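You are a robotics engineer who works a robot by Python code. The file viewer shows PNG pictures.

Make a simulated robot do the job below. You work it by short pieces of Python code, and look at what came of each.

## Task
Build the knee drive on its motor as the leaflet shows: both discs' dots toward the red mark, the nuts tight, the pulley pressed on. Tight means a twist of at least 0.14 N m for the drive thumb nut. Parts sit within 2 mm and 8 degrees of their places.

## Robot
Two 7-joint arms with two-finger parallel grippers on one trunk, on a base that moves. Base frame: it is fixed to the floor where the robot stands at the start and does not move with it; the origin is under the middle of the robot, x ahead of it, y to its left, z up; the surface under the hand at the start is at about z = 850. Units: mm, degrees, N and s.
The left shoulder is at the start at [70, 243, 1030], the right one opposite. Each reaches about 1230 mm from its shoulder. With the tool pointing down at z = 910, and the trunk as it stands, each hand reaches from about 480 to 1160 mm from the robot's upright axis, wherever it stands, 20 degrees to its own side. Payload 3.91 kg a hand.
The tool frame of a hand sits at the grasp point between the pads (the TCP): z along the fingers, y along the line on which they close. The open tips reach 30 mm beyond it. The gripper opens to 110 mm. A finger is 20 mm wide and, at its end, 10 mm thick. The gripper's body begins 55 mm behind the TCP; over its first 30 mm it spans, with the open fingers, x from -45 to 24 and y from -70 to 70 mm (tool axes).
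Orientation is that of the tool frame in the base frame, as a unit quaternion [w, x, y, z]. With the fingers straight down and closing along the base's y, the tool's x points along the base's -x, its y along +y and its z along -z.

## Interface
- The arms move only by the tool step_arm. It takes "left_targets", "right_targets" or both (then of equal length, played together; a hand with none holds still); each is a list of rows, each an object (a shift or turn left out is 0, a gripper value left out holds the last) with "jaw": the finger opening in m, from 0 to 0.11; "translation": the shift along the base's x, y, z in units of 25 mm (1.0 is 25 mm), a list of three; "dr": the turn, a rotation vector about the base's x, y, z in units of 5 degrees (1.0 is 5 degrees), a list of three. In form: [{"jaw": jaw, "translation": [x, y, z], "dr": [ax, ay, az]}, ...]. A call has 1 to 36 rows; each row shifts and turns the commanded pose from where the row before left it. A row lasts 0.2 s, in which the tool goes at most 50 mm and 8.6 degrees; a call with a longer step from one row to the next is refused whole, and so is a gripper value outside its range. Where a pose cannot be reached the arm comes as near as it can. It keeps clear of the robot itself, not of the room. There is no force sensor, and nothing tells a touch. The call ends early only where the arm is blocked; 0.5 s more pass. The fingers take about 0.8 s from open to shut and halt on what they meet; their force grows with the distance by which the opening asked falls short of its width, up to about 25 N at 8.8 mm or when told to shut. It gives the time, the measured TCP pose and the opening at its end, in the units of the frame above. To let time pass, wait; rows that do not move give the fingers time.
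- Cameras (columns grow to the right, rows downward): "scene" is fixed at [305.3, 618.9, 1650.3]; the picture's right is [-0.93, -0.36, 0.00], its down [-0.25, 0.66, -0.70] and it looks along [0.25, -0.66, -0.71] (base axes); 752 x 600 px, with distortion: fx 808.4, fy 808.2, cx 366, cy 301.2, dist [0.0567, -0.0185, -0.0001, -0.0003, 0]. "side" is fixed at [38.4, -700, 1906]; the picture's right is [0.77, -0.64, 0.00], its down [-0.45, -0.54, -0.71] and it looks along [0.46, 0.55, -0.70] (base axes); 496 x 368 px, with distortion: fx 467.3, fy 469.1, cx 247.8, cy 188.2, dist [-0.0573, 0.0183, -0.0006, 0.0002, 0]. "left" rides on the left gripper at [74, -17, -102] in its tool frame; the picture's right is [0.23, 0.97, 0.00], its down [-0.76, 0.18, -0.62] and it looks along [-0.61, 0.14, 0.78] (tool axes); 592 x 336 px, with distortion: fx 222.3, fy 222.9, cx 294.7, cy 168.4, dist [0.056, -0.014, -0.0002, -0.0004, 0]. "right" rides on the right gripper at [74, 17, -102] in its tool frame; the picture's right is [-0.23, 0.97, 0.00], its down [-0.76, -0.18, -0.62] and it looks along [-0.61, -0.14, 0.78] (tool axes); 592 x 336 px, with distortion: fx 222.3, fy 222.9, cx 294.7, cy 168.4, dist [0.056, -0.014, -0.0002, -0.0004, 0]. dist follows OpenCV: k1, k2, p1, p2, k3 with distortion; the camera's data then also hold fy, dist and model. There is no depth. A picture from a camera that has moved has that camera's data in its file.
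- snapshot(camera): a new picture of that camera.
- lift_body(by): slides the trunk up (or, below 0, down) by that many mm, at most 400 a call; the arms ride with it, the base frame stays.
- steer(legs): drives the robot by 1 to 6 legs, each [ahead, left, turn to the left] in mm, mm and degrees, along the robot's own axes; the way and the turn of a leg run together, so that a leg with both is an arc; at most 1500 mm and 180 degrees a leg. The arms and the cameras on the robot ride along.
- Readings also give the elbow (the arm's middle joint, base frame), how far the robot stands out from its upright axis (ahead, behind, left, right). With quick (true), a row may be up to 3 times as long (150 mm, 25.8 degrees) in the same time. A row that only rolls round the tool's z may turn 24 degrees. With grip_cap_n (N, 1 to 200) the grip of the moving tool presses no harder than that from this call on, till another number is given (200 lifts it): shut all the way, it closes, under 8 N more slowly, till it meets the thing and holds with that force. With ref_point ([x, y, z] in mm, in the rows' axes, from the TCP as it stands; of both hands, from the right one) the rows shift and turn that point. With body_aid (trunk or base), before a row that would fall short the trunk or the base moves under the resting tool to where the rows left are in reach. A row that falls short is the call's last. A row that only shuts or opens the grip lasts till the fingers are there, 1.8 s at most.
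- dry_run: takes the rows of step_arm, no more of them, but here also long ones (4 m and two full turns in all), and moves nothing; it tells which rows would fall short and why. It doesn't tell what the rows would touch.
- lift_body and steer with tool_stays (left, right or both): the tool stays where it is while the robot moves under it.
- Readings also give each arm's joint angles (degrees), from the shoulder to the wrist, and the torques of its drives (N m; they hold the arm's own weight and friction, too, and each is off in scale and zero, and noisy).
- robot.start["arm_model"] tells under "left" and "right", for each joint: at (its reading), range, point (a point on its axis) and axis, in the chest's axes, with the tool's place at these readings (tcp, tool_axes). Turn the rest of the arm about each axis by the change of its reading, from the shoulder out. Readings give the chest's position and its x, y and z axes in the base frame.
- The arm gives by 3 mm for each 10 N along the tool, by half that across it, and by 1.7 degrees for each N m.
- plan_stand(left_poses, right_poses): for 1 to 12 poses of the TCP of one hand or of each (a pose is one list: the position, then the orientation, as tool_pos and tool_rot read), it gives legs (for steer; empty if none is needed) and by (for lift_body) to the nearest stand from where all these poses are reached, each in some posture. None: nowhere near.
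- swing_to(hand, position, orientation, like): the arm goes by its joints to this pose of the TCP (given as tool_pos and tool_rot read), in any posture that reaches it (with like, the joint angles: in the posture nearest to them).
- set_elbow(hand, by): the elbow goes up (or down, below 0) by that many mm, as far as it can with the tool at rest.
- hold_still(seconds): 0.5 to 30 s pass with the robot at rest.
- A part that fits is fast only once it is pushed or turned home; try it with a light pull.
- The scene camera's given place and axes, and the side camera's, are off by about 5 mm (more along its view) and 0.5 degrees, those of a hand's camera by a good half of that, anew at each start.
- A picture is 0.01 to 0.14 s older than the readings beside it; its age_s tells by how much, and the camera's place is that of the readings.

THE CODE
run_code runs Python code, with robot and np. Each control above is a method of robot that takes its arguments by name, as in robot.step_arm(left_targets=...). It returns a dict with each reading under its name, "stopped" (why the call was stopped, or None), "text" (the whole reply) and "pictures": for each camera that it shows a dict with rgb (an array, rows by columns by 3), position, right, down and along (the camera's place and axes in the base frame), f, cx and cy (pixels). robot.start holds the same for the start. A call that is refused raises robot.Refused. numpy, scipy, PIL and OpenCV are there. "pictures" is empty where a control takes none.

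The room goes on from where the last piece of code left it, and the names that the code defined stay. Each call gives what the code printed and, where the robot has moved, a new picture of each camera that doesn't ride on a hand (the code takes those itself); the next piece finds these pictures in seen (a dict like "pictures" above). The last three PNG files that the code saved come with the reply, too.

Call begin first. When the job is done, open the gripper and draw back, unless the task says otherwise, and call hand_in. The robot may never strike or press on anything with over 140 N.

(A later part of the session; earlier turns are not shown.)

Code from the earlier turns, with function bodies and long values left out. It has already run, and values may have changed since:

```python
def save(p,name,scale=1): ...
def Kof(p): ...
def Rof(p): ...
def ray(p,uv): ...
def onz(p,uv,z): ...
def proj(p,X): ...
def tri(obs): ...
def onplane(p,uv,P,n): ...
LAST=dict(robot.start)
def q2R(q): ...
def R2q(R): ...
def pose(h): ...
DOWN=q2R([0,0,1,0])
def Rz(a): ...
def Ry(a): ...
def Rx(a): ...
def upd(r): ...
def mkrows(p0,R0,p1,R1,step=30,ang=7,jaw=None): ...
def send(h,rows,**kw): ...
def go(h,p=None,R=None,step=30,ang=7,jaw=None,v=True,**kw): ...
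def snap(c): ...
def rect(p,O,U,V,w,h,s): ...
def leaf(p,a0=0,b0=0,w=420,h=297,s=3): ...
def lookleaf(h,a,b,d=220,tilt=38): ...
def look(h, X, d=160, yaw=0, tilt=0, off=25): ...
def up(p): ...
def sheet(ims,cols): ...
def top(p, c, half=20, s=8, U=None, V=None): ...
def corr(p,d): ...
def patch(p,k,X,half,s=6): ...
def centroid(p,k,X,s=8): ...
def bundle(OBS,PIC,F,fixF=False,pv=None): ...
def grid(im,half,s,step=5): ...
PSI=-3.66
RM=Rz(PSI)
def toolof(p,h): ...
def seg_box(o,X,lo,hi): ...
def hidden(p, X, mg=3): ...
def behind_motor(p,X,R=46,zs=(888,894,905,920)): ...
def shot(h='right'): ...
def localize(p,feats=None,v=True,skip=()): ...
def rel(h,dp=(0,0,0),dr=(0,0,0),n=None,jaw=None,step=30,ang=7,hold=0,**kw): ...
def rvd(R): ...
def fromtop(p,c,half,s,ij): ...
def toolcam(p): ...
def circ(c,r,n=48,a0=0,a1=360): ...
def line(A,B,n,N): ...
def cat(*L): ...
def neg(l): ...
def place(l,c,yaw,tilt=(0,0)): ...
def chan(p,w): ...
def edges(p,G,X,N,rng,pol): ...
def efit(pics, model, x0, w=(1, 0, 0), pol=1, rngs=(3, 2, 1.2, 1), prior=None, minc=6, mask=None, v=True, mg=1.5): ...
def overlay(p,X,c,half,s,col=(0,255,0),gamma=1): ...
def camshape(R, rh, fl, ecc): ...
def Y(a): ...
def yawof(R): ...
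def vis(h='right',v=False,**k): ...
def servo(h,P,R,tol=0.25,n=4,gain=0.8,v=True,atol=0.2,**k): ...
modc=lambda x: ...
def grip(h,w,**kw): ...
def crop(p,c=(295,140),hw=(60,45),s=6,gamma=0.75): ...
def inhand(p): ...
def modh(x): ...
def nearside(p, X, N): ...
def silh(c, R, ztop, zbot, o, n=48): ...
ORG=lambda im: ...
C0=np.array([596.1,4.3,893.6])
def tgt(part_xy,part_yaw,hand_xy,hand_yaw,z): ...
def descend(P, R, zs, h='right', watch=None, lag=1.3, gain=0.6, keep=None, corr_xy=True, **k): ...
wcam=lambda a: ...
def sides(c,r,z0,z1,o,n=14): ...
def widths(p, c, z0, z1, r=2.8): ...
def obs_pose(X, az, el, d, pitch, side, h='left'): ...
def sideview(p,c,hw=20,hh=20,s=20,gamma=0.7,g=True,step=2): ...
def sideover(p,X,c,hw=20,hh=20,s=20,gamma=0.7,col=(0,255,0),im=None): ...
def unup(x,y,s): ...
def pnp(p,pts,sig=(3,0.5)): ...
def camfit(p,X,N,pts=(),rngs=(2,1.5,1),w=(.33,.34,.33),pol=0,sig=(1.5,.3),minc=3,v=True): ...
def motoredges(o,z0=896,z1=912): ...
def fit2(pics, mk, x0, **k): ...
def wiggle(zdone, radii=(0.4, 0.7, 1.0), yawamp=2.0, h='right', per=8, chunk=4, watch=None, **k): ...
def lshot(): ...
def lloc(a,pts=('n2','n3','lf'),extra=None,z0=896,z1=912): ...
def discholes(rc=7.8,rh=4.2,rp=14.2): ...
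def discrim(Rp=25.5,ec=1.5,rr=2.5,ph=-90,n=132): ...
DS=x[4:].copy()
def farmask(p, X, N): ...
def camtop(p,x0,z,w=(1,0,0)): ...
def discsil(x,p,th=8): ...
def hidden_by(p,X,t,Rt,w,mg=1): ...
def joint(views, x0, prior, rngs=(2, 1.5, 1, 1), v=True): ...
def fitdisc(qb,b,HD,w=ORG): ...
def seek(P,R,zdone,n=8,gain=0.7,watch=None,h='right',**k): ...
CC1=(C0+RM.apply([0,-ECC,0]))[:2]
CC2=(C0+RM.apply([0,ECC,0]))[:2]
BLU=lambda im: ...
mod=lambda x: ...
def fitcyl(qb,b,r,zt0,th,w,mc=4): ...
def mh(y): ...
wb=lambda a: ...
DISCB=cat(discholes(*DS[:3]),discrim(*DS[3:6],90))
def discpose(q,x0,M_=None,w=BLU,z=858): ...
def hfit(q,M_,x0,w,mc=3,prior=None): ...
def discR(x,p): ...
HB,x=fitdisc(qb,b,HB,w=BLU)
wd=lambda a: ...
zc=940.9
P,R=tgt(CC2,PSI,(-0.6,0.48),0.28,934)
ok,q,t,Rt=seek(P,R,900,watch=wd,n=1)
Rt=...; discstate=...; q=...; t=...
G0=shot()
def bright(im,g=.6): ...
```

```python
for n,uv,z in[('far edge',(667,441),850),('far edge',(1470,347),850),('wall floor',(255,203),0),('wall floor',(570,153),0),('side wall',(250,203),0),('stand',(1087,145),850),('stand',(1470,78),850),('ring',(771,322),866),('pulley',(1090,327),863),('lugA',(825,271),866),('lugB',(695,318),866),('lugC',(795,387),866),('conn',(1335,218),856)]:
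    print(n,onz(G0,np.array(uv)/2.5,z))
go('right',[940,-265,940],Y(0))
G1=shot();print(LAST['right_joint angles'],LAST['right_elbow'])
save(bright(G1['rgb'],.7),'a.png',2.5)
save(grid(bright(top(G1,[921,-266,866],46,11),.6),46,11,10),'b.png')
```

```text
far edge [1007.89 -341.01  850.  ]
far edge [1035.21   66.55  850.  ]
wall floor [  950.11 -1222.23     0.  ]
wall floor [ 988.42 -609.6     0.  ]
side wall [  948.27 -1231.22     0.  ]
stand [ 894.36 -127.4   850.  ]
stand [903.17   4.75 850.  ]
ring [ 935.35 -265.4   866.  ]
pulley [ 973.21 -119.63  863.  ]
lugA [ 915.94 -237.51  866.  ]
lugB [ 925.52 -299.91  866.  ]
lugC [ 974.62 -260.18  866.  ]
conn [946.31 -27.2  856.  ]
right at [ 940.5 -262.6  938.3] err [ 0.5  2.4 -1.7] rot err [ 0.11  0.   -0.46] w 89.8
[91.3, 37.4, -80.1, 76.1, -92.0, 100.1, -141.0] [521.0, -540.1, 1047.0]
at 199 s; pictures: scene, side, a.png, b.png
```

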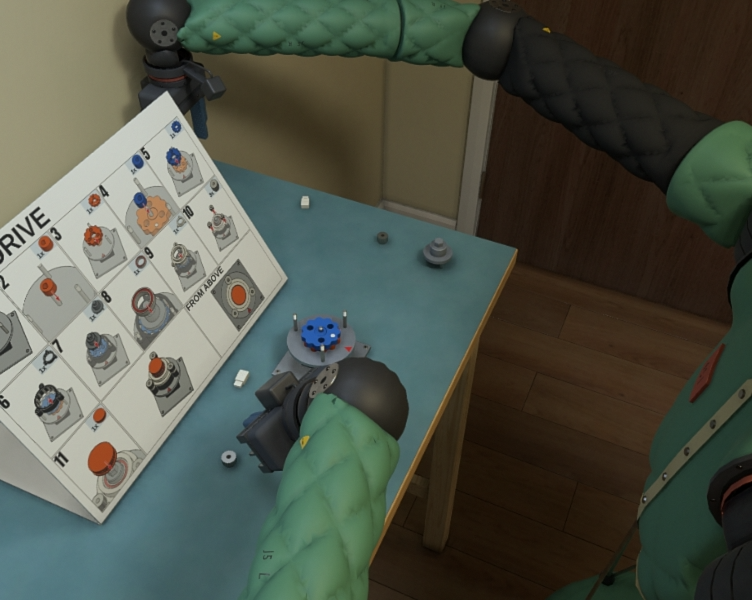

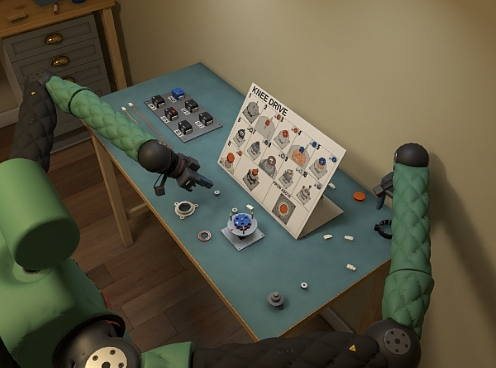

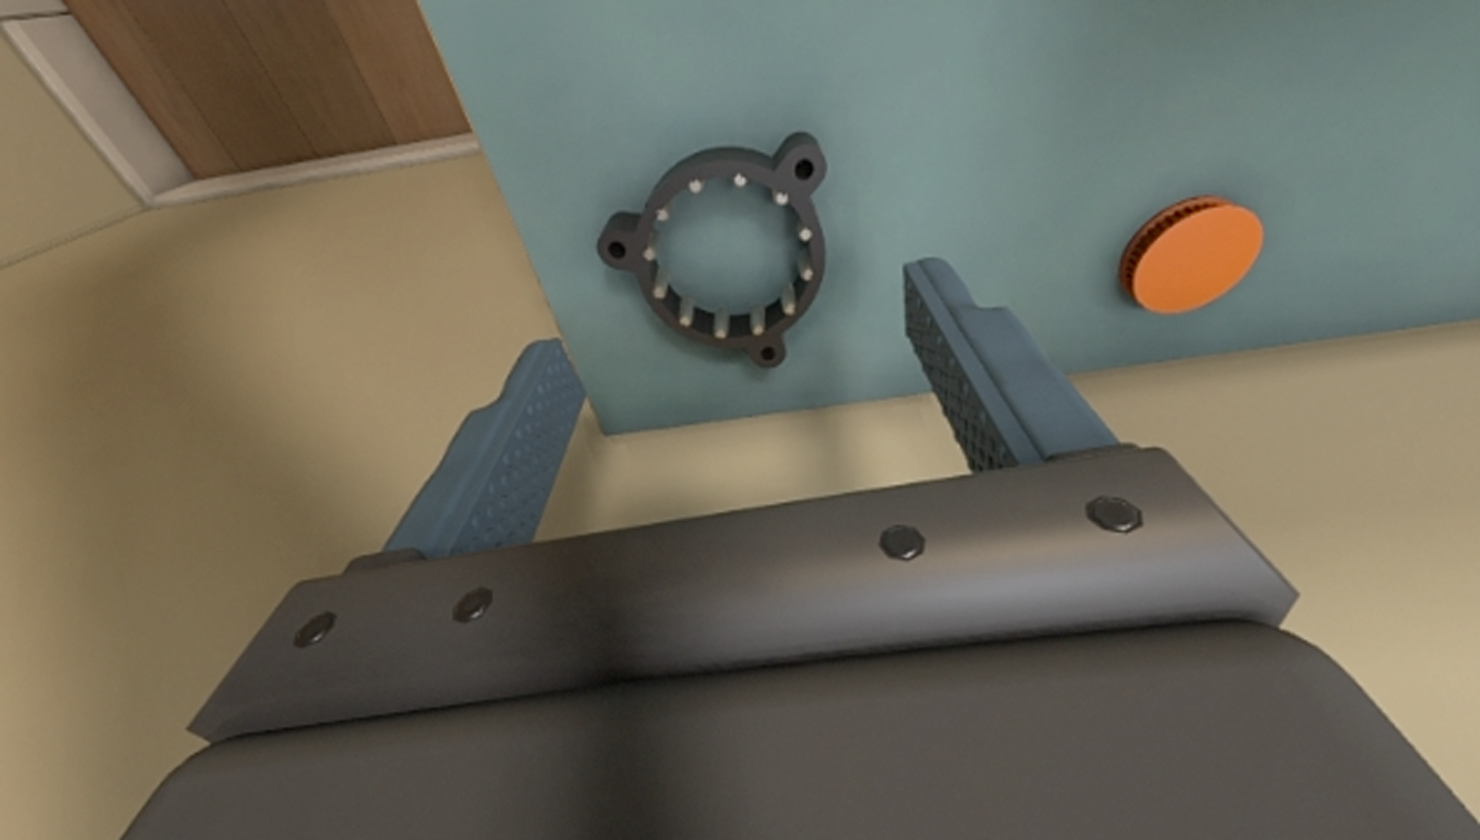

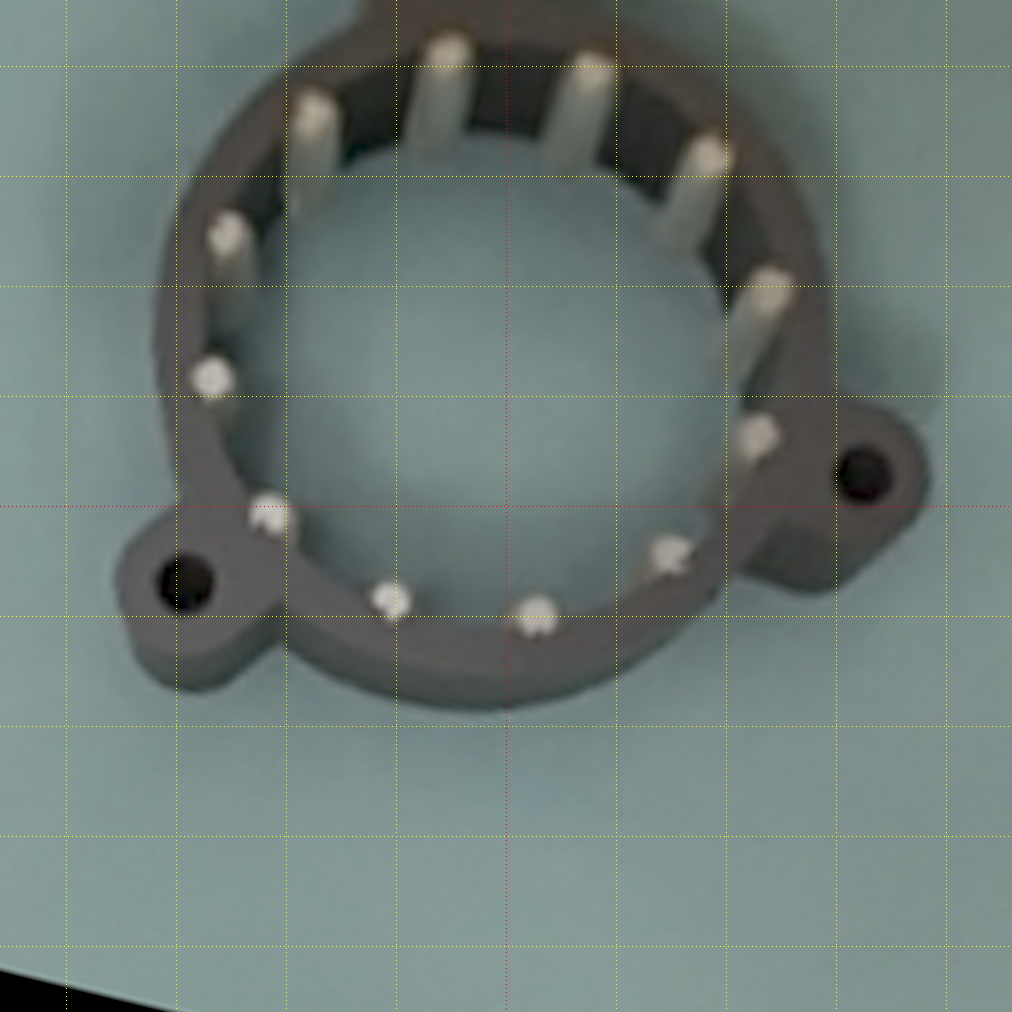

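```python
GREY=(.33,.34,.33)
def ringshape(Rp=26,rp=2.0,Rh=35.6,rh=2.6,Ro=30.6,rl=6.2):
    L=[circ([Rp*np.cos(a),Rp*np.sin(a),0],rp,6,np.degrees(a)-70,np.degrees(a)+70) for a in np.radians(np.arange(12)*30)]
    L+=[neg(circ([Rh*np.cos(a),Rh*np.sin(a),0],rh,16)) for a in np.radians([0,120,240])]
    L+=[neg(circ([0,0,0],Ro,16,a+18,a+102)) for a in(0,120,240)]
    L+=[neg(circ([Rh*np.cos(a),Rh*np.sin(a),0],rl,12,np.degrees(a)-85,np.degrees(a)+85)) for a in np.radians([0,120,240])]
    return cat(*L)
def ringmask(p,X,N):
    m=np.zeros(len(X),bool);m[120:]=farmask(p,X,-N)[120:];return m
mod=lambda x:place(ringshape(x[4],x[5],35.6,x[6],x[7],x[8]),x[:3],x[3])
x=efit([G1],mod,[936.8,-264.4,867,9,26,2,2.6,30.6,6.2],w=GREY,mask=ringmask,minc=3,rngs=(2.5,2,1.5,1,1))
RG=x[:4].copy();RS=(x[4],x[5],35.6,x[6],x[7],x[8]);RING=ringshape(*RS)
im=overlay(G1,mod(x)[0],x[:3],46,11,gamma=.6)
X0=mod(x)[0].copy()
save(im,'a.png')
x0=efit([G0],lambda x:place(RING,x[:3],x[3]),RG,w=GREY,mask=ringmask,minc=3)
# height from the near bottom rim
x1=efit([G1],lambda y:neg(circ([RG[0],RG[1],y[0]],RS[4],24,150,225)),[850],w=GREY,minc=3,rngs=(4,2,1))
```

```text
fit [ 935.8  -264.6   867.88    9.05   25.23    1.74    2.71   30.62    6.34] n 170 mad 0.101
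fit [ 936.7  -266.05  868.69    9.25] n 170 mad 0.099
fit [851.7] n 24 mad 0.1
at 199 s; pictures: a.png
```

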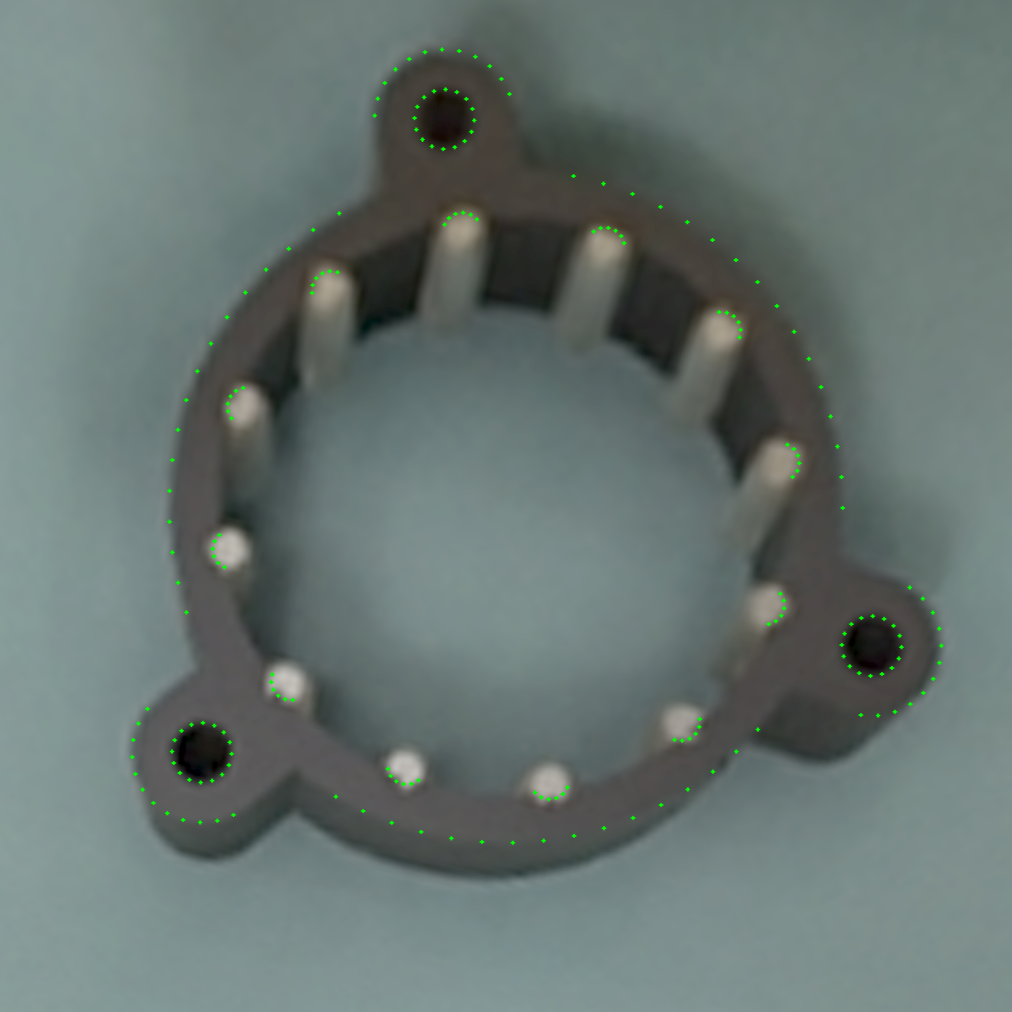

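```python
def rfit(q,x0,v=True,prior=None,rngs=(3,2,1.5,1)): return efit([inhand(q)],lambda x:place(RING,x[:3],x[3]),x0,w=GREY,mask=ringmask,minc=2.5,v=v,prior=prior,rngs=rngs)
def tohand(q,X,yaw):
    t,Rt=toolof(q,q['hand']);return np.r_[(Rt*DOWN.inv()).inv().apply(np.array(X[:3])-t),yaw-yawof(Rt)]
def hmove(d,dyaw=0,step=8,**k):
    Rt=pose('right')[1];yw=yawof(Rt);return rel('right',Rz(yw).apply(d),(0,0,dyaw),step=step,**k)
P,R=tgt(RG,RG[3],(-3.2,0),0,912)
go('right',P,R,jaw=78,step=12)
q=shot();x=rfit(q,tohand(q,RG,RG[3]));print(pose('right')[0],toolof(q,'right')[0])
hmove([x[0]+3.2,x[1],-15],x[3])
q=shot();x=rfit(q,[-3.2,0,x[2]+15,0]);print(pose('right')[0],toolof(q,'right')[0])
save(overlay(inhand(q),place(RING,x[:3],x[3])[0],[0,0,x[2]],50,9,gamma=.6),'a.png')
```

```text
right at [ 938.4 -266.   910.1] err [-0.56 -1.91 -1.9 ] rot err [-0.11 -0.12  0.36] w 78.2
fit [ -0.77   0.94 -45.24  -0.38] n 176 mad 0.105
[ 938.4 -266.   910.1] [ 936.19 -267.02  909.74]
fit [ -3.86   0.17 -30.4    0.2 ] n 175 mad 0.104
[ 938.8 -264.5  896.5] [ 939.64 -264.89  897.35]
at 200 s; pictures: scene, side, a.png
```

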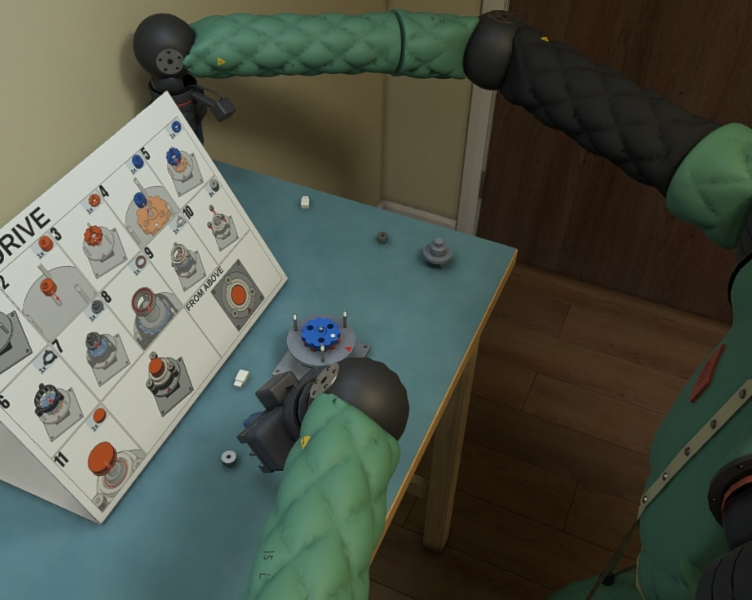

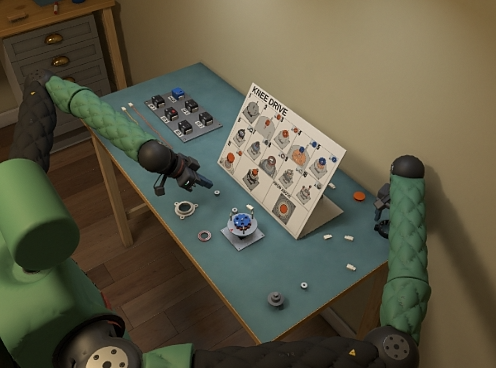

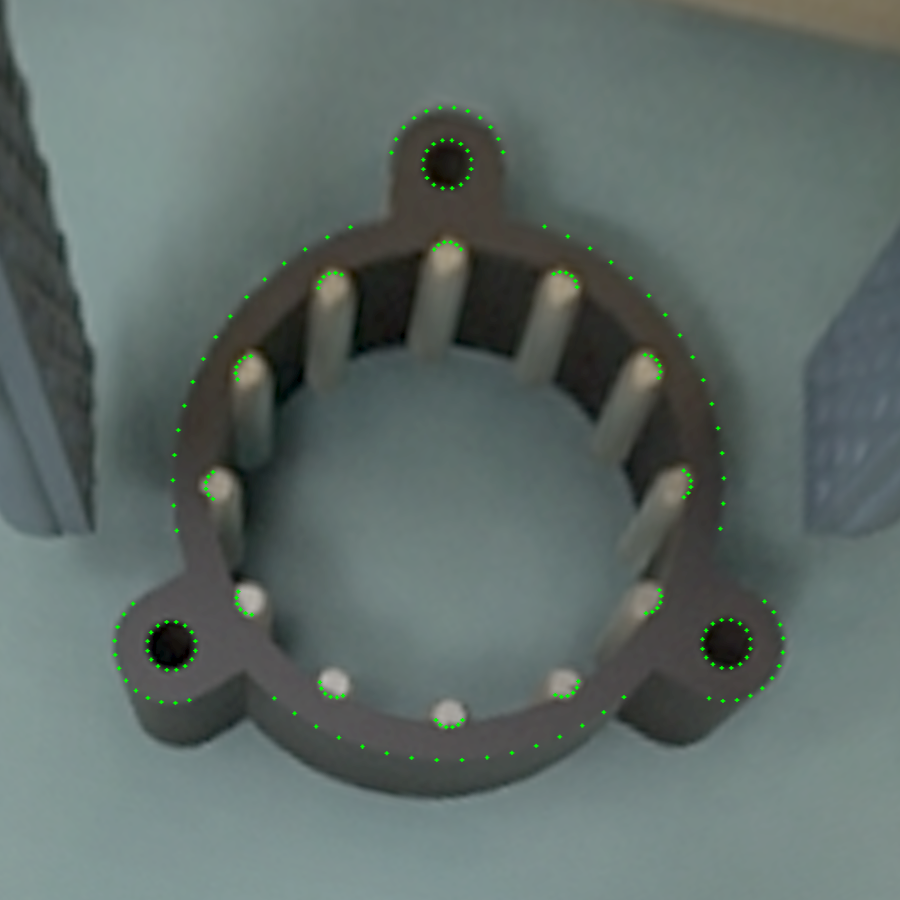

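```python
hmove([x[0]+3.2,x[1],-12],x[3])
q=shot();x=rfit(q,[-3.2,0,x[2]+12,0]);print(pose('right')[0])
grip('right',0,grip_cap_n=24)
q=shot();x=rfit(q,x)
rel('right',(0,0,30),step=10)
q=shot();HR=rfit(q,x)
go('right',[900,-265,1000],Y(0))
go('right',[650,-250,1000],Y(PSI))
go('right',[599,4,985],Y(PSI))
qb,t,Rt=vis(v=True);HR=rfit(qb,HR)
b=lloc(lshot(),z0=911,z1=920)
save(qb,'b.png',2);save(sideview(b,[596.1,4.3,935],48,40,12)[0],'a.png')
```

```text
fit [ -2.6   -0.14 -19.86  -0.01] n 171 mad 0.106
[ 939.8 -264.7  883.9]
width 61.0
fit [ -2.56   0.03 -18.89   0.03] n 161 mad 0.103
fit [ -2.61   0.04 -18.88   0.03] n 159 mad 0.103
right at [ 901.3 -264.   998.6] err [ 1.3  1.  -1.4] rot err [ 0.   -0.23  0.23] w 61.0
right at [ 649.7 -250.7 1001.7] err [-0.3 -0.7  1.7] rot err [ 0.23 -0.01  0.11] w 61.0
right at [598.2   5.2 983.1] err [-0.8  1.2 -1.9] rot err [-0.23  0.01 -0.12] w 61.0
loc d [ 0.16 -0.41 -0.31  0.09 -0.09 -0.04] {'tri': 0.09, 'sFL': 0.08, 'sFR': 0.12, 'n2': 0.05, 'n3': 0.04, 'n1': 0.06}
fit [ -2.54   0.03 -18.9    0.  ] n 157 mad 0.102
camfit [ 0.01  0.04  0.05  0.02 -0.   -0.01] n 47 mad 0.16450306292678069 pts [-0.   -0.02  0.    0.   -0.01 -0.04]
at 209 s; pictures: scene, side, b.png, a.png
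```

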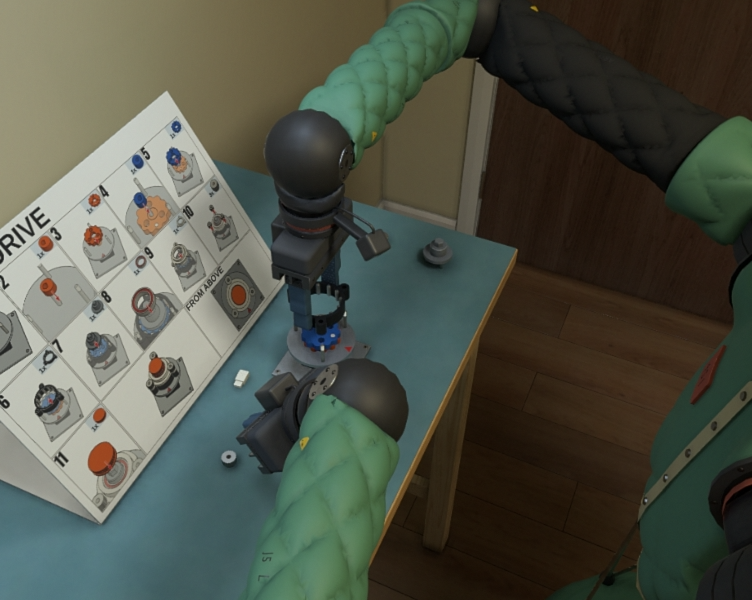

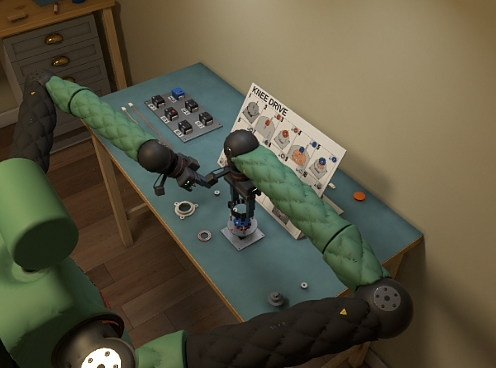

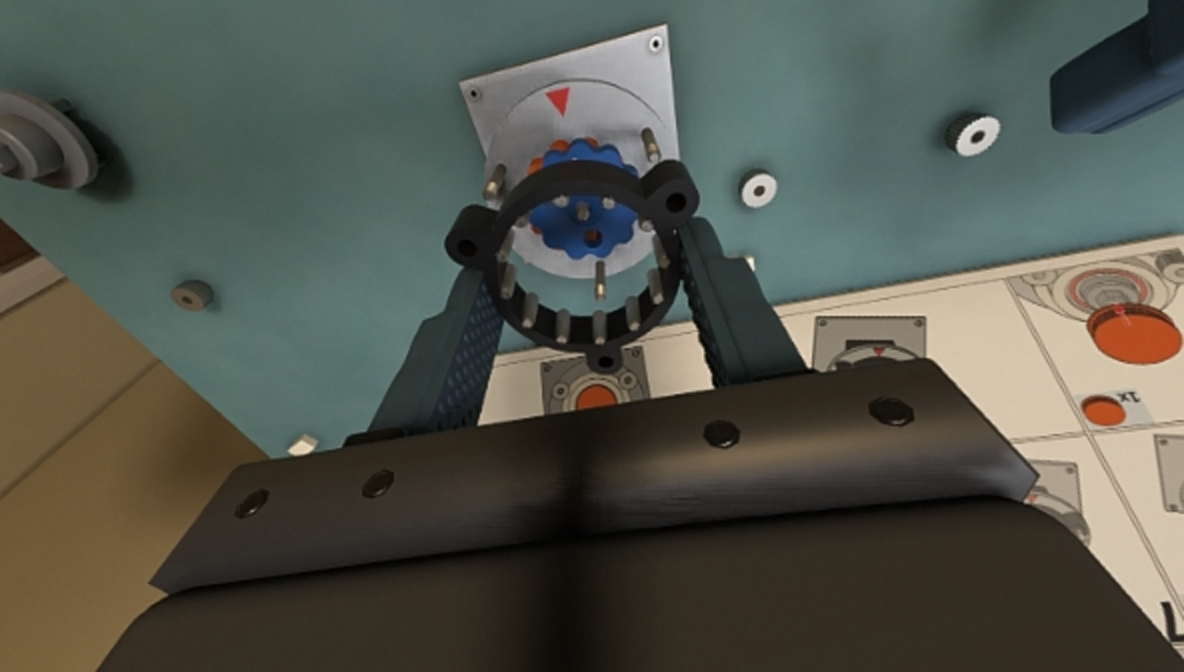

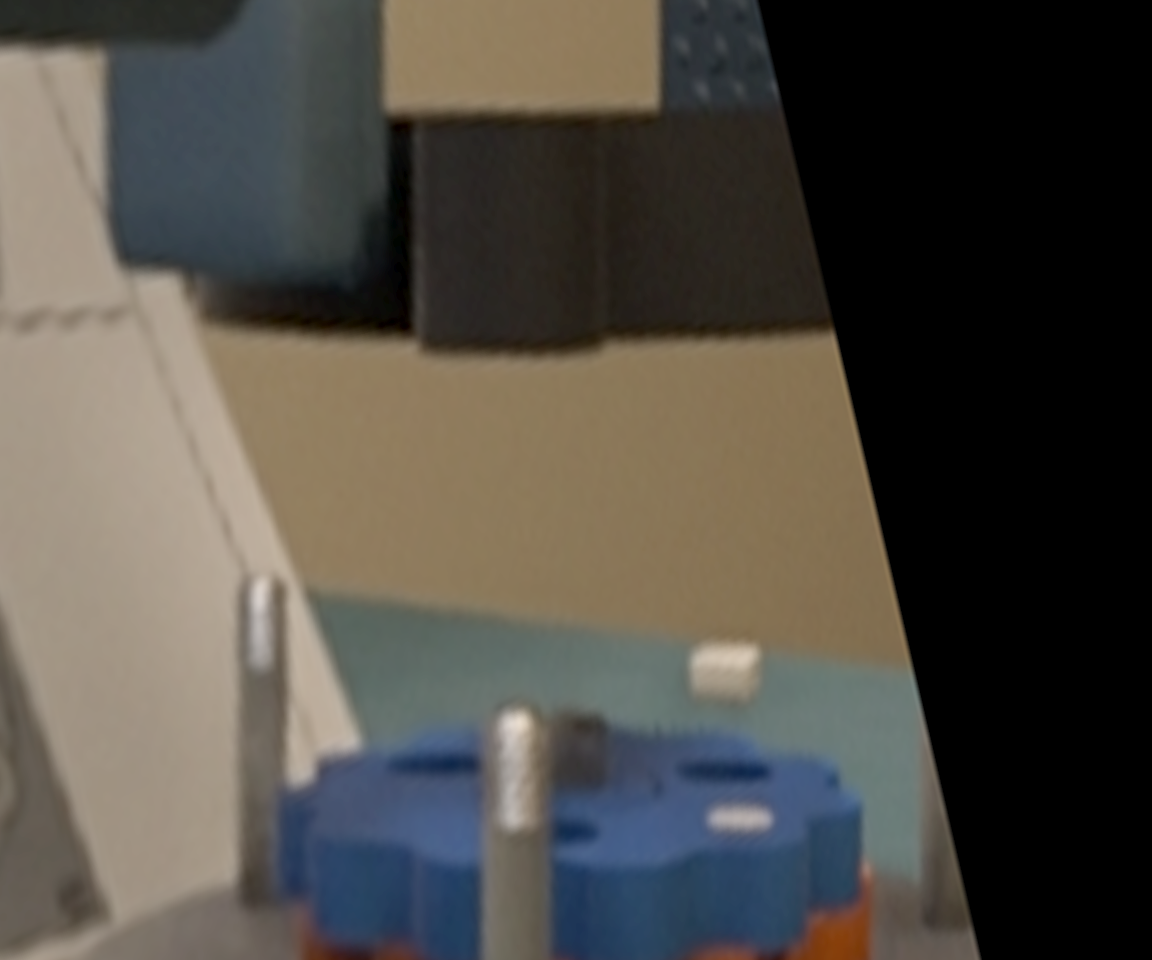

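```python
P,R=tgt(C0,PSI,HR[:2],HR[3],963)
rel('right',(0,0,-15));qb,t,Rt=servo('right',P,R,n=2)
b=lloc(lshot(),z0=911,z1=920)
def ringL(x,p,h=None):
    o=p['position'];H=x[6]
    loc=cat(circ([0,0,-H],RS[4],10,138,175),circ([-17.8,30.83,-H],RS[5],14,60,190))
    X,N=place(loc,x[:3],x[3],x[4:6])
    c=place((np.array([[-17.8,30.83,0]]),np.zeros((1,3))),x[:3],x[3],x[4:6])[0][0]
    return X,-N,np.ones(len(X),bool)
def ringR(x,p):
    X,N=place(RING,x[:3],x[3],x[4:6]);return X,N,~ringmask(p,X,N)&(np.arange(len(X))<120)
def ringT(x,p):
    X,N=place(circ([0,0,0],RS[4],12,-95,-35),x[:3],x[3],x[4:6]);return X,-N,np.ones(len(X),bool)
Xd=t+(Rt*DOWN.inv()).apply(HR[:3])
x=joint([(qb,ringR,GREY,1,2.5),(b,ringL,GREY,1,3),(b,ringT,GREY,1,6)],np.r_[Xd,yawof(Rt)+HR[3],0,0,16.2],[9,9,9,9,.4,.4,1])
print('in hand',tohand(qb,x,x[3]),rvd(Rt*R.inv()))
lug=place((np.array([[-17.8,30.83,0]]),np.zeros((1,3))),x[:3],x[3])[0][0]
save(sideover(b,np.vstack([ringL(x,b)[0],ringT(x,b)[0],sides(lug,RS[5],lug[2]-16,lug[2],b['position'])[0]]),[596.1,4.3,925],45,25,16),'a.png')
save(overlay(qb,np.vstack([ringR(x,qb)[0]]),x[:3],50,10,gamma=.6),'b.png')
```

```text
servo 2 left over [0.11 0.27 0.71] [ 0.09 -0.03  0.09]
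camfit [-0.01  0.16  0.01  0.04  0.01 -0.03] n 47 mad 0.21215635527974597 pts [-0.06 -0.02  0.03  0.    0.04 -0.  ]
joint [596.02   4.05 943.38  -3.72  -0.05   0.14  16.29] [117, 24, 9] mad 0.101
in hand [ -2.51   0.07 -18.91   0.03] [-0.09  0.03 -0.09]
at 212 s; pictures: scene, side, a.png, b.png
```

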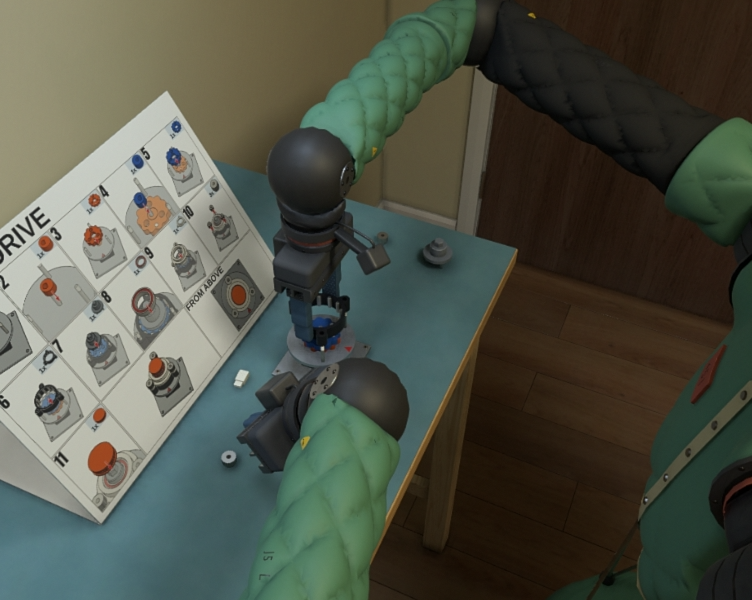

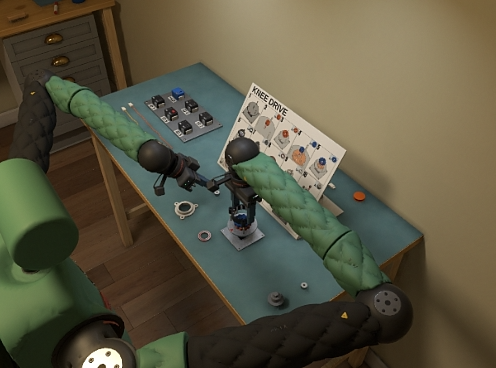

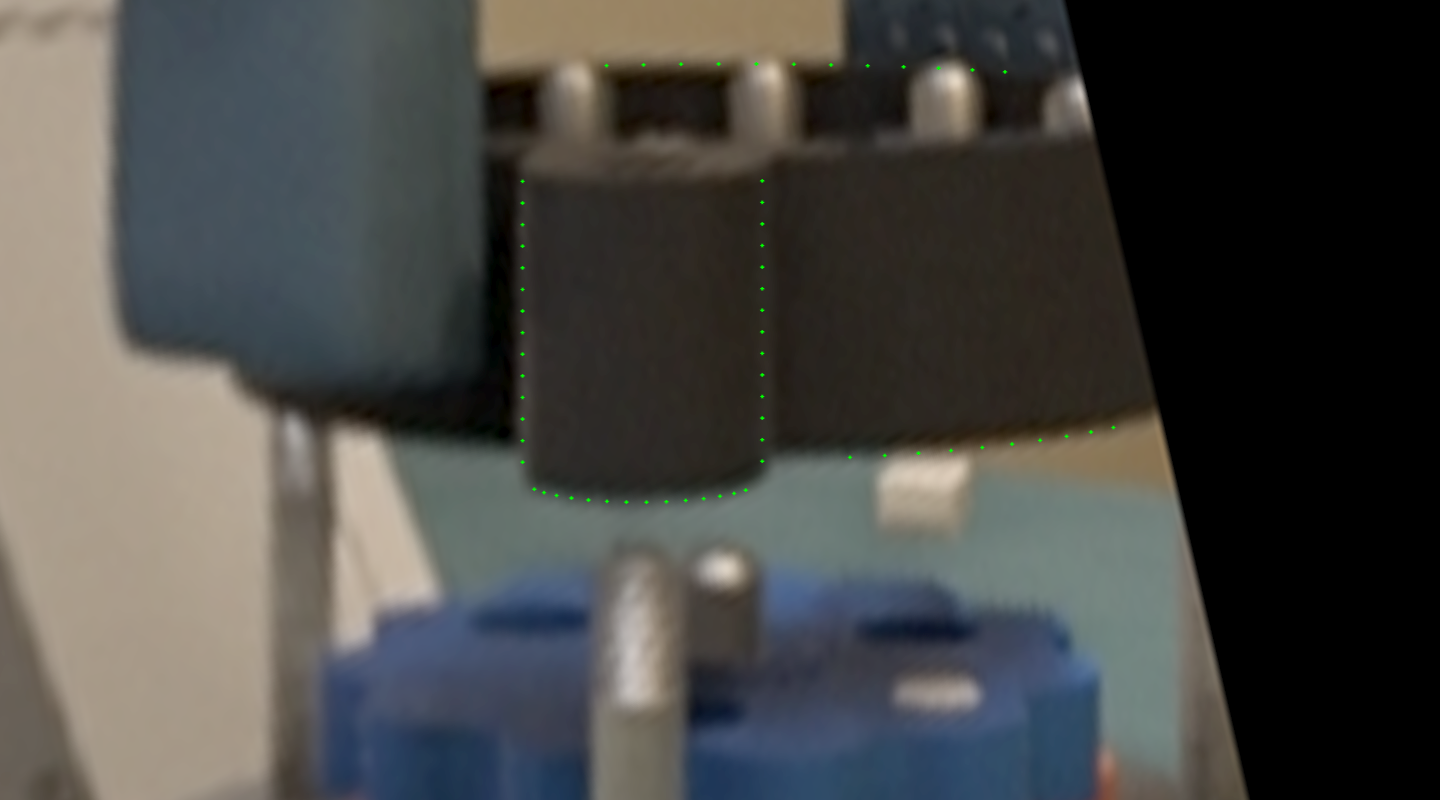

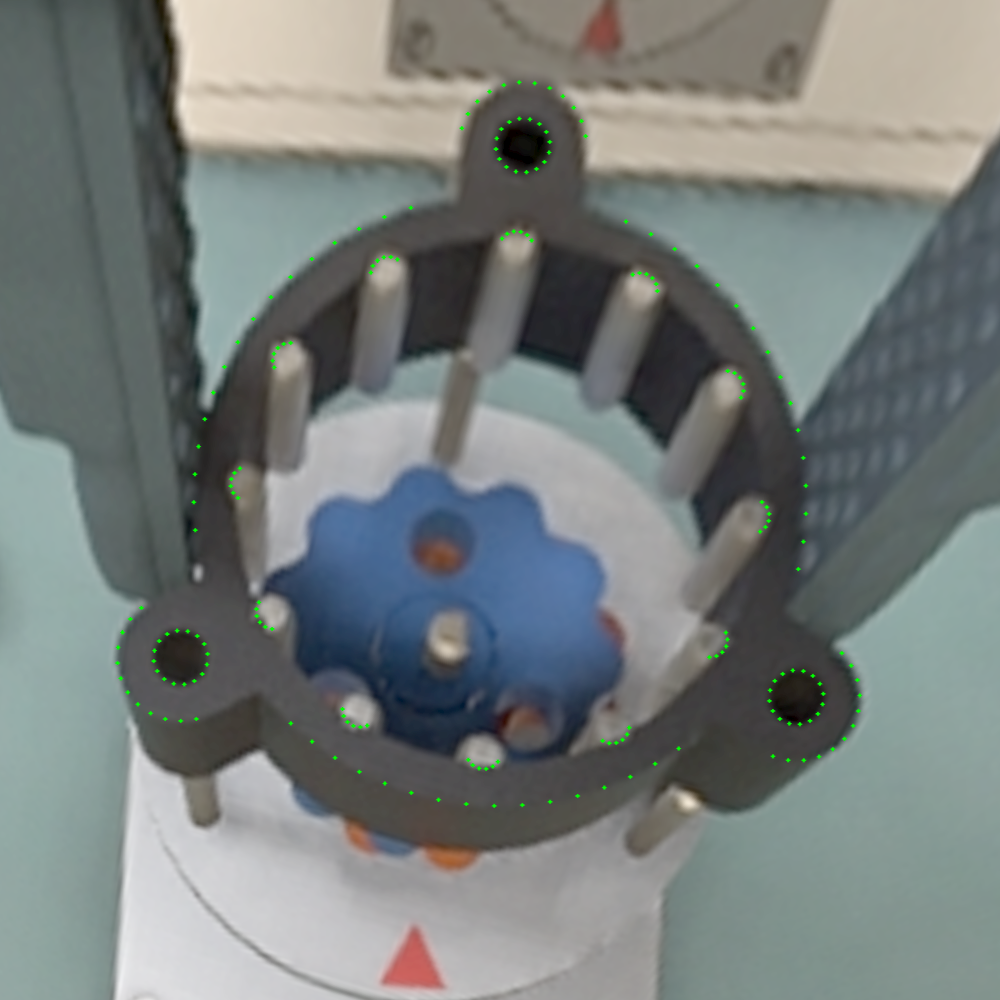

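```python
HR=tohand(qb,x,x[3])
wr=lambda a:rfit(a,HR,v=False,rngs=(1.5,1))
P,R=tgt(C0,PSI,HR[:2],HR[3],963);zc=958.5
pics=descend(P,R,[zc+2,zc+.7,zc-.5,zc-2],watch=wr,lag=3)
ok,q,t,Rt=seek(P,R,zc-1.0,watch=wr,n=2)
if not ok: ok,q,t,Rt=wiggle(zc-1.0,watch=wr,radii=(0.6,1.0),yawamp=0.3,chunk=2)
print(ok)
if ok:
    pics=descend(P,R,[954,951,948,946],watch=wr,lag=2,gain=.4)
    q=pics[-1]
save(bright(top(q,[C0[0],C0[1],909.4],40,14),.7),'a.png')
```

```text
z cmd 960.5 lag 0.30 xy err [-0.67  0.15] rot [-0.11  0.05 -0.07] w 61.0 [ -2.54   0.05 -18.93   0.02]
z cmd 959.2 lag 0.99 xy err [-0.68  0.05] rot [-0.11 -0.02 -0.05] w 61.0 [ -2.58   0.04 -18.85   0.02]
z cmd 958.0 lag 1.09 xy err [ 1.19 -0.24] rot [-0.11  0.08 -0.07] w 61.0 [ -2.62   0.08 -18.8    0.03]
z cmd 956.5 lag 1.43 xy err [ 0.52 -0.05] rot [-0.09 -0.03 -0.06] w 61.0 [ -2.55   0.06 -18.91   0.04]
seek z 956.91 xy err [ 0.1  -0.14] [ -2.47   0.03 -18.99   0.04]
True
z cmd 954.0 lag 0.87 xy err [-0.61  0.1 ] rot [-0.11 -0.01 -0.08] w 61.0 [ -2.55   0.06 -18.9    0.05]
z cmd 951.0 lag 0.38 xy err [-0.23 -0.36] rot [-0.09  0.02 -0.06] w 61.0 [ -2.49   0.03 -18.98   0.03]
z cmd 948.0 lag -0.02 xy err [-0.32 -0.31] rot [-0.12  0.03 -0.06] w 61.0 [ -2.61   0.08 -18.82   0.07]
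z cmd 946.0 lag 0.39 xy err [-0.02 -0.01] rot [-0.11  0.02 -0.07] w 61.0 [ -2.56   0.06 -18.91   0.04]
at 216 s; pictures: scene, side, a.png
```

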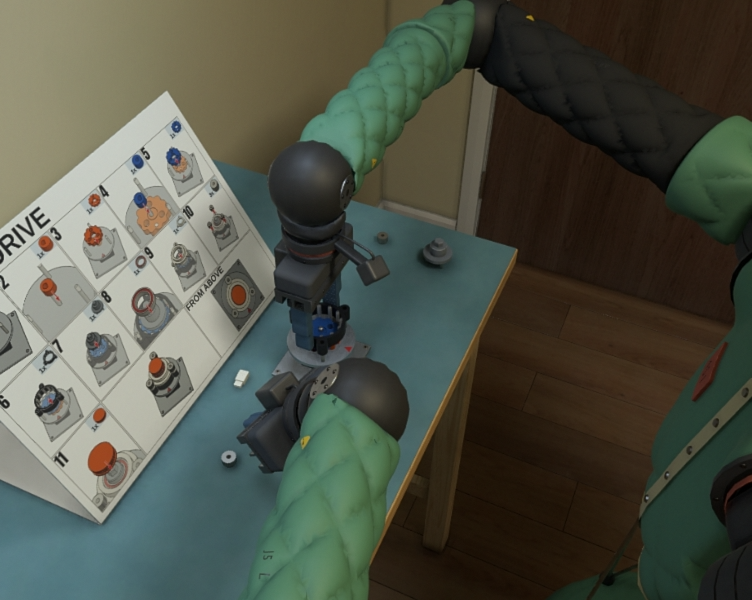

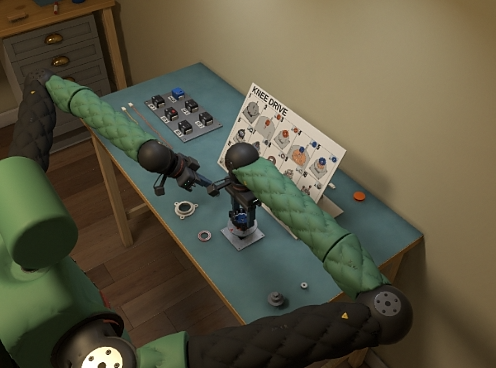

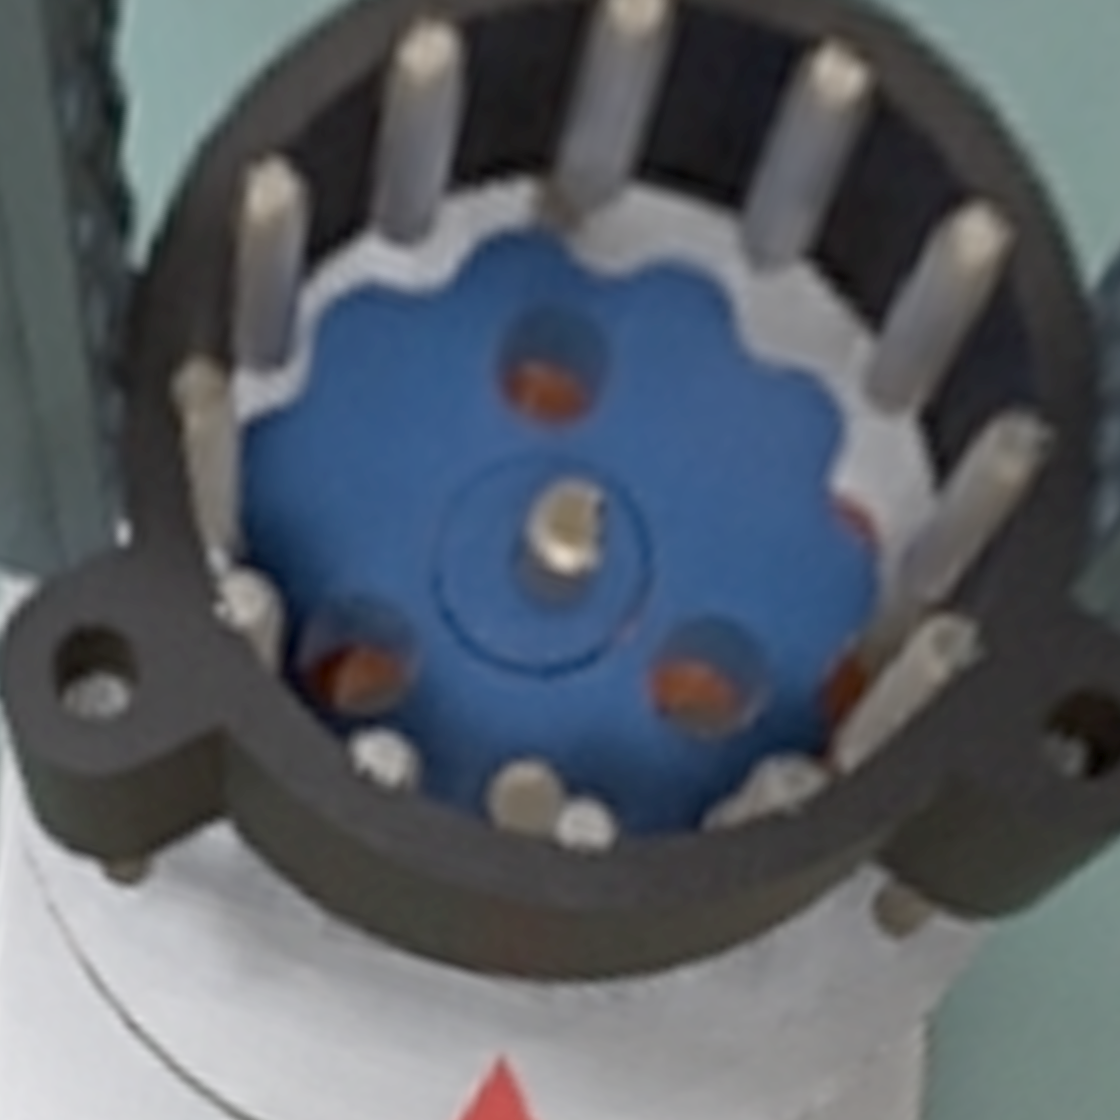

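```python
P2=P+[-0.25,0,0];zc=944.6
pics=descend(P2,R,[zc+.5,zc-.7,zc-2.2],watch=wr,lag=3,gain=.5)
ok,q,t,Rt=seek(P2,R,zc-1.2,watch=wr,n=2)
if not ok: ok,q,t,Rt=wiggle(zc-1.2,watch=wr,radii=(0.6,1.0),yawamp=0.3,chunk=2)
print('past blue',ok)
if ok:
    zc=936.8;P2=P+[0.1,0,0]
    pics=descend(P2,R,[940.5,zc+1.5,zc+.3,zc-.9,zc-2.2],watch=wr,lag=2.6,gain=.5)
    ok,q,t,Rt=seek(P2,R,zc-1.2,watch=wr,n=2)
    print('past orange',ok)
save(bright(top(q,[C0[0],C0[1],909.4],44,12),.7),'a.png')
```

```text
z cmd 945.1 lag -0.24 xy err [0.31 0.5 ] rot [-0.12  0.04 -0.05] w 61.0 [ -2.5    0.   -19.02   0.03]
z cmd 943.9 lag 0.01 xy err [-0.14 -0.31] rot [-0.08  0.03 -0.06] w 61.0 [ -2.5    0.03 -18.97   0.06]
z cmd 942.4 lag -0.42 xy err [ 0.4  -0.09] rot [-0.1   0.05 -0.08] w 61.0 [ -2.39   0.01 -19.11   0.02]
past blue True
z cmd 940.5 lag -0.42 xy err [-0.66  0.07] rot [-0.11  0.02 -0.07] w 61.0 [ -2.5    0.02 -19.07   0.05]
z cmd 938.3 lag 0.10 xy err [0.15 0.15] rot [-0.11  0.06 -0.08] w 61.0 [ -2.69   0.07 -18.79   0.05]
z cmd 937.1 lag 0.30 xy err [-0.5   0.24] rot [-0.11  0.07 -0.06] w 61.0 [ -2.57   0.07 -18.93   0.04]
z cmd 935.9 lag 0.49 xy err [0.02 0.23] rot [-0.1   0.07 -0.07] w 61.0 [ -2.67   0.09 -18.82   0.05]
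z cmd 934.6 lag 0.24 xy err [ 0.4  -0.03] rot [-0.1   0.06 -0.06] w 61.0 [ -2.21  -0.01 -19.36   0.02]
past orange True
at 220 s; pictures: scene, side, a.png
```

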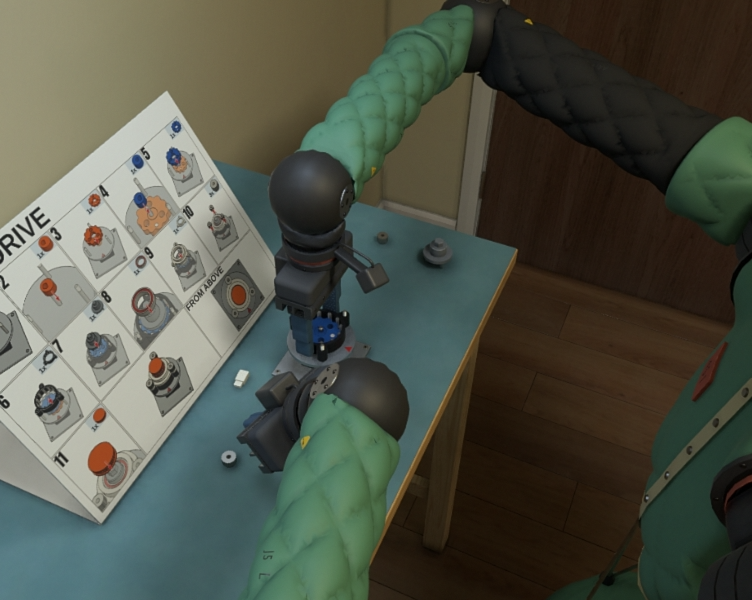

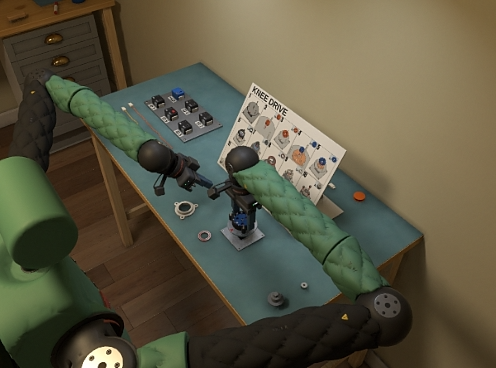

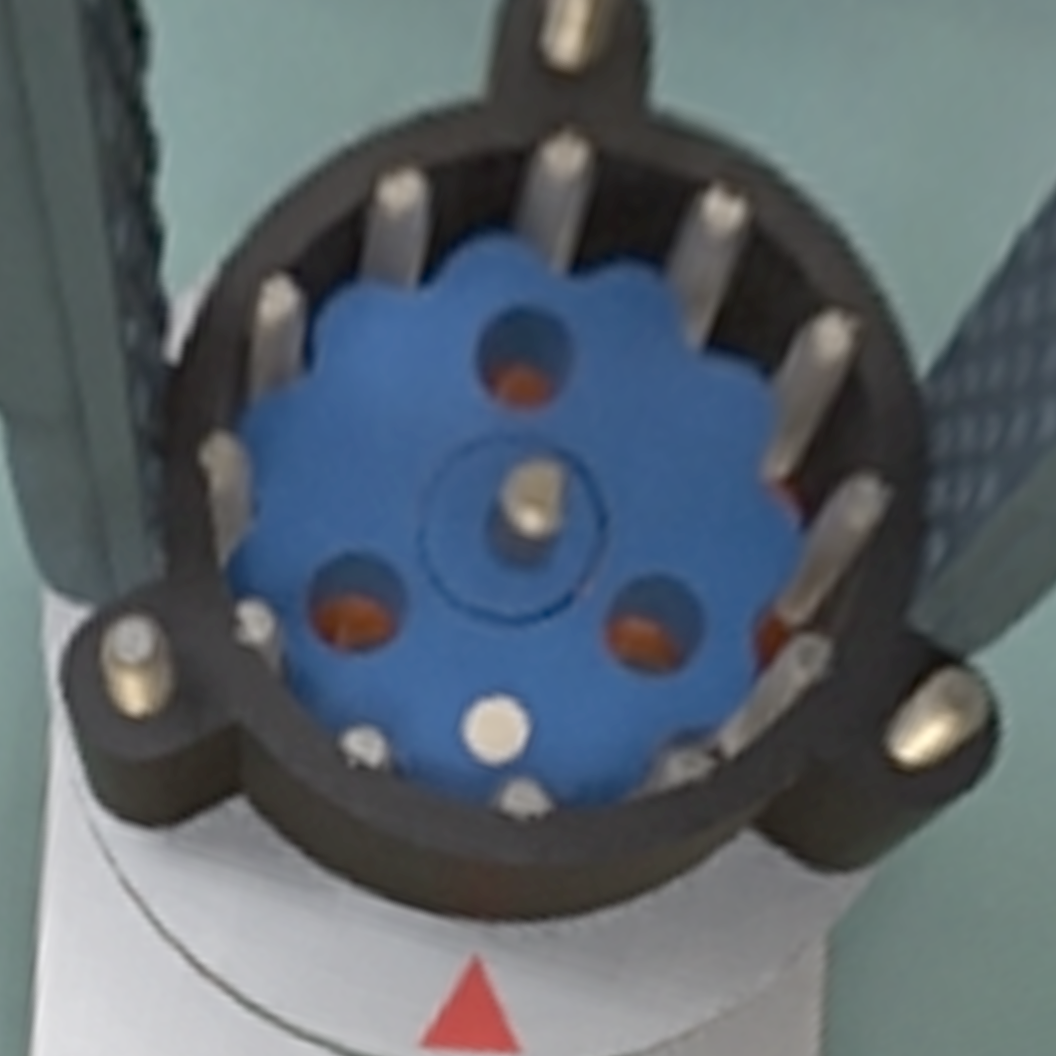

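```python
pics=descend(P,R,[932,930,928.5,927.2],watch=wr,lag=2.6,gain=.5)
q,t,Rt=vis();print(t)
if t[2]<929.6:
    rel('right',(0,0,1));grip('right',72);rel('right',(0,0,45),step=12)
    q,t,Rt=vis(v=True)
    x=efit([q],lambda x:place(RING,x[:3],x[3]),[*C0[:2],909.9,PSI],w=GREY,mask=lambda p,X,N:ringmask(p,X,N)|((np.arange(len(X))>=72)&(np.arange(len(X))<120)),minc=2.5);print(RM.inv().apply(x[:3]-C0))
    p,R_=look('right',[596,4,905],150,0,12,16)
    go('right',p+[0,0,25],R_,jaw=100);go('right',p,R_,step=12)
    T1=localize(shot());xb=discstate(T1)
    a=lloc(lshot(),z0=912,z1=920)
    save(np.hstack([bright(top(T1,[C0[0],C0[1],909.4],45,9),.7),sideview(a,[596.1,4.3,905],45,45,9)[0]]),'a.png')
```

```text
z cmd 932.0 lag 0.10 xy err [ 0.1  -0.47] rot [-0.08  0.06 -0.07] w 61.0 [ -2.78   0.11 -18.7    0.  ]
z cmd 930.0 lag 0.90 xy err [ 0.42 -0.34] rot [-0.09  0.13 -0.05] w 61.0 [ -2.35   0.02 -19.2    0.  ]
z cmd 928.5 lag 1.65 xy err [ 0.35 -0.26] rot [-0.09  0.06 -0.06] w 61.0 [ -2.55   0.07 -18.98   0.03]
z cmd 927.2 lag 2.04 xy err [0.   0.16] rot [-0.09  0.09 -0.07] w 61.0 [ -2.4    0.02 -19.1    0.08]
[598.6    4.23 929.23]
width 71.9
loc d [ 0.61 -0.06  0.24  0.15 -0.05  0.09] {'tri': 0.17, 'sFL': 0.06, 'sFR': 0.08, 'n2': 0.08, 'n3': 0.07, 'n1': 0.09}
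fit [595.88   4.29 910.39  -3.71] n 125 mad 0.101
[-0.22 -0.02 16.79]
right at [637.2   1.9 962.7] err [ 0.44 -0.03 -1.04] rot err [ 0.46  0.17 -0.05] w 100.0
right at [634.6   2.4 939.1] err [-2.16  0.47  0.36] rot err [-0.11 -0.18  0.01] w 100.0
loc d [-1.02  0.64 -0.43 -0.08 -0.05  0.02] {'sFR': 0.01, 'sBL': 0.07, 'n3': 0.03, 'n1': 0.02}
fit [595.66   5.68  -4.77] n 154 mad 0.099
blue rel motor [-0.53  1.35] -1.1089011083966733
camfit [ 0.21 -0.35  0.04 -0.09 -0.05 -0.03] n 42 mad 0.24125076959232833 pts [-0.91 -0.09  0.01 -0.01  4.62 11.38]
at 226 s; pictures: scene, side, a.png
```

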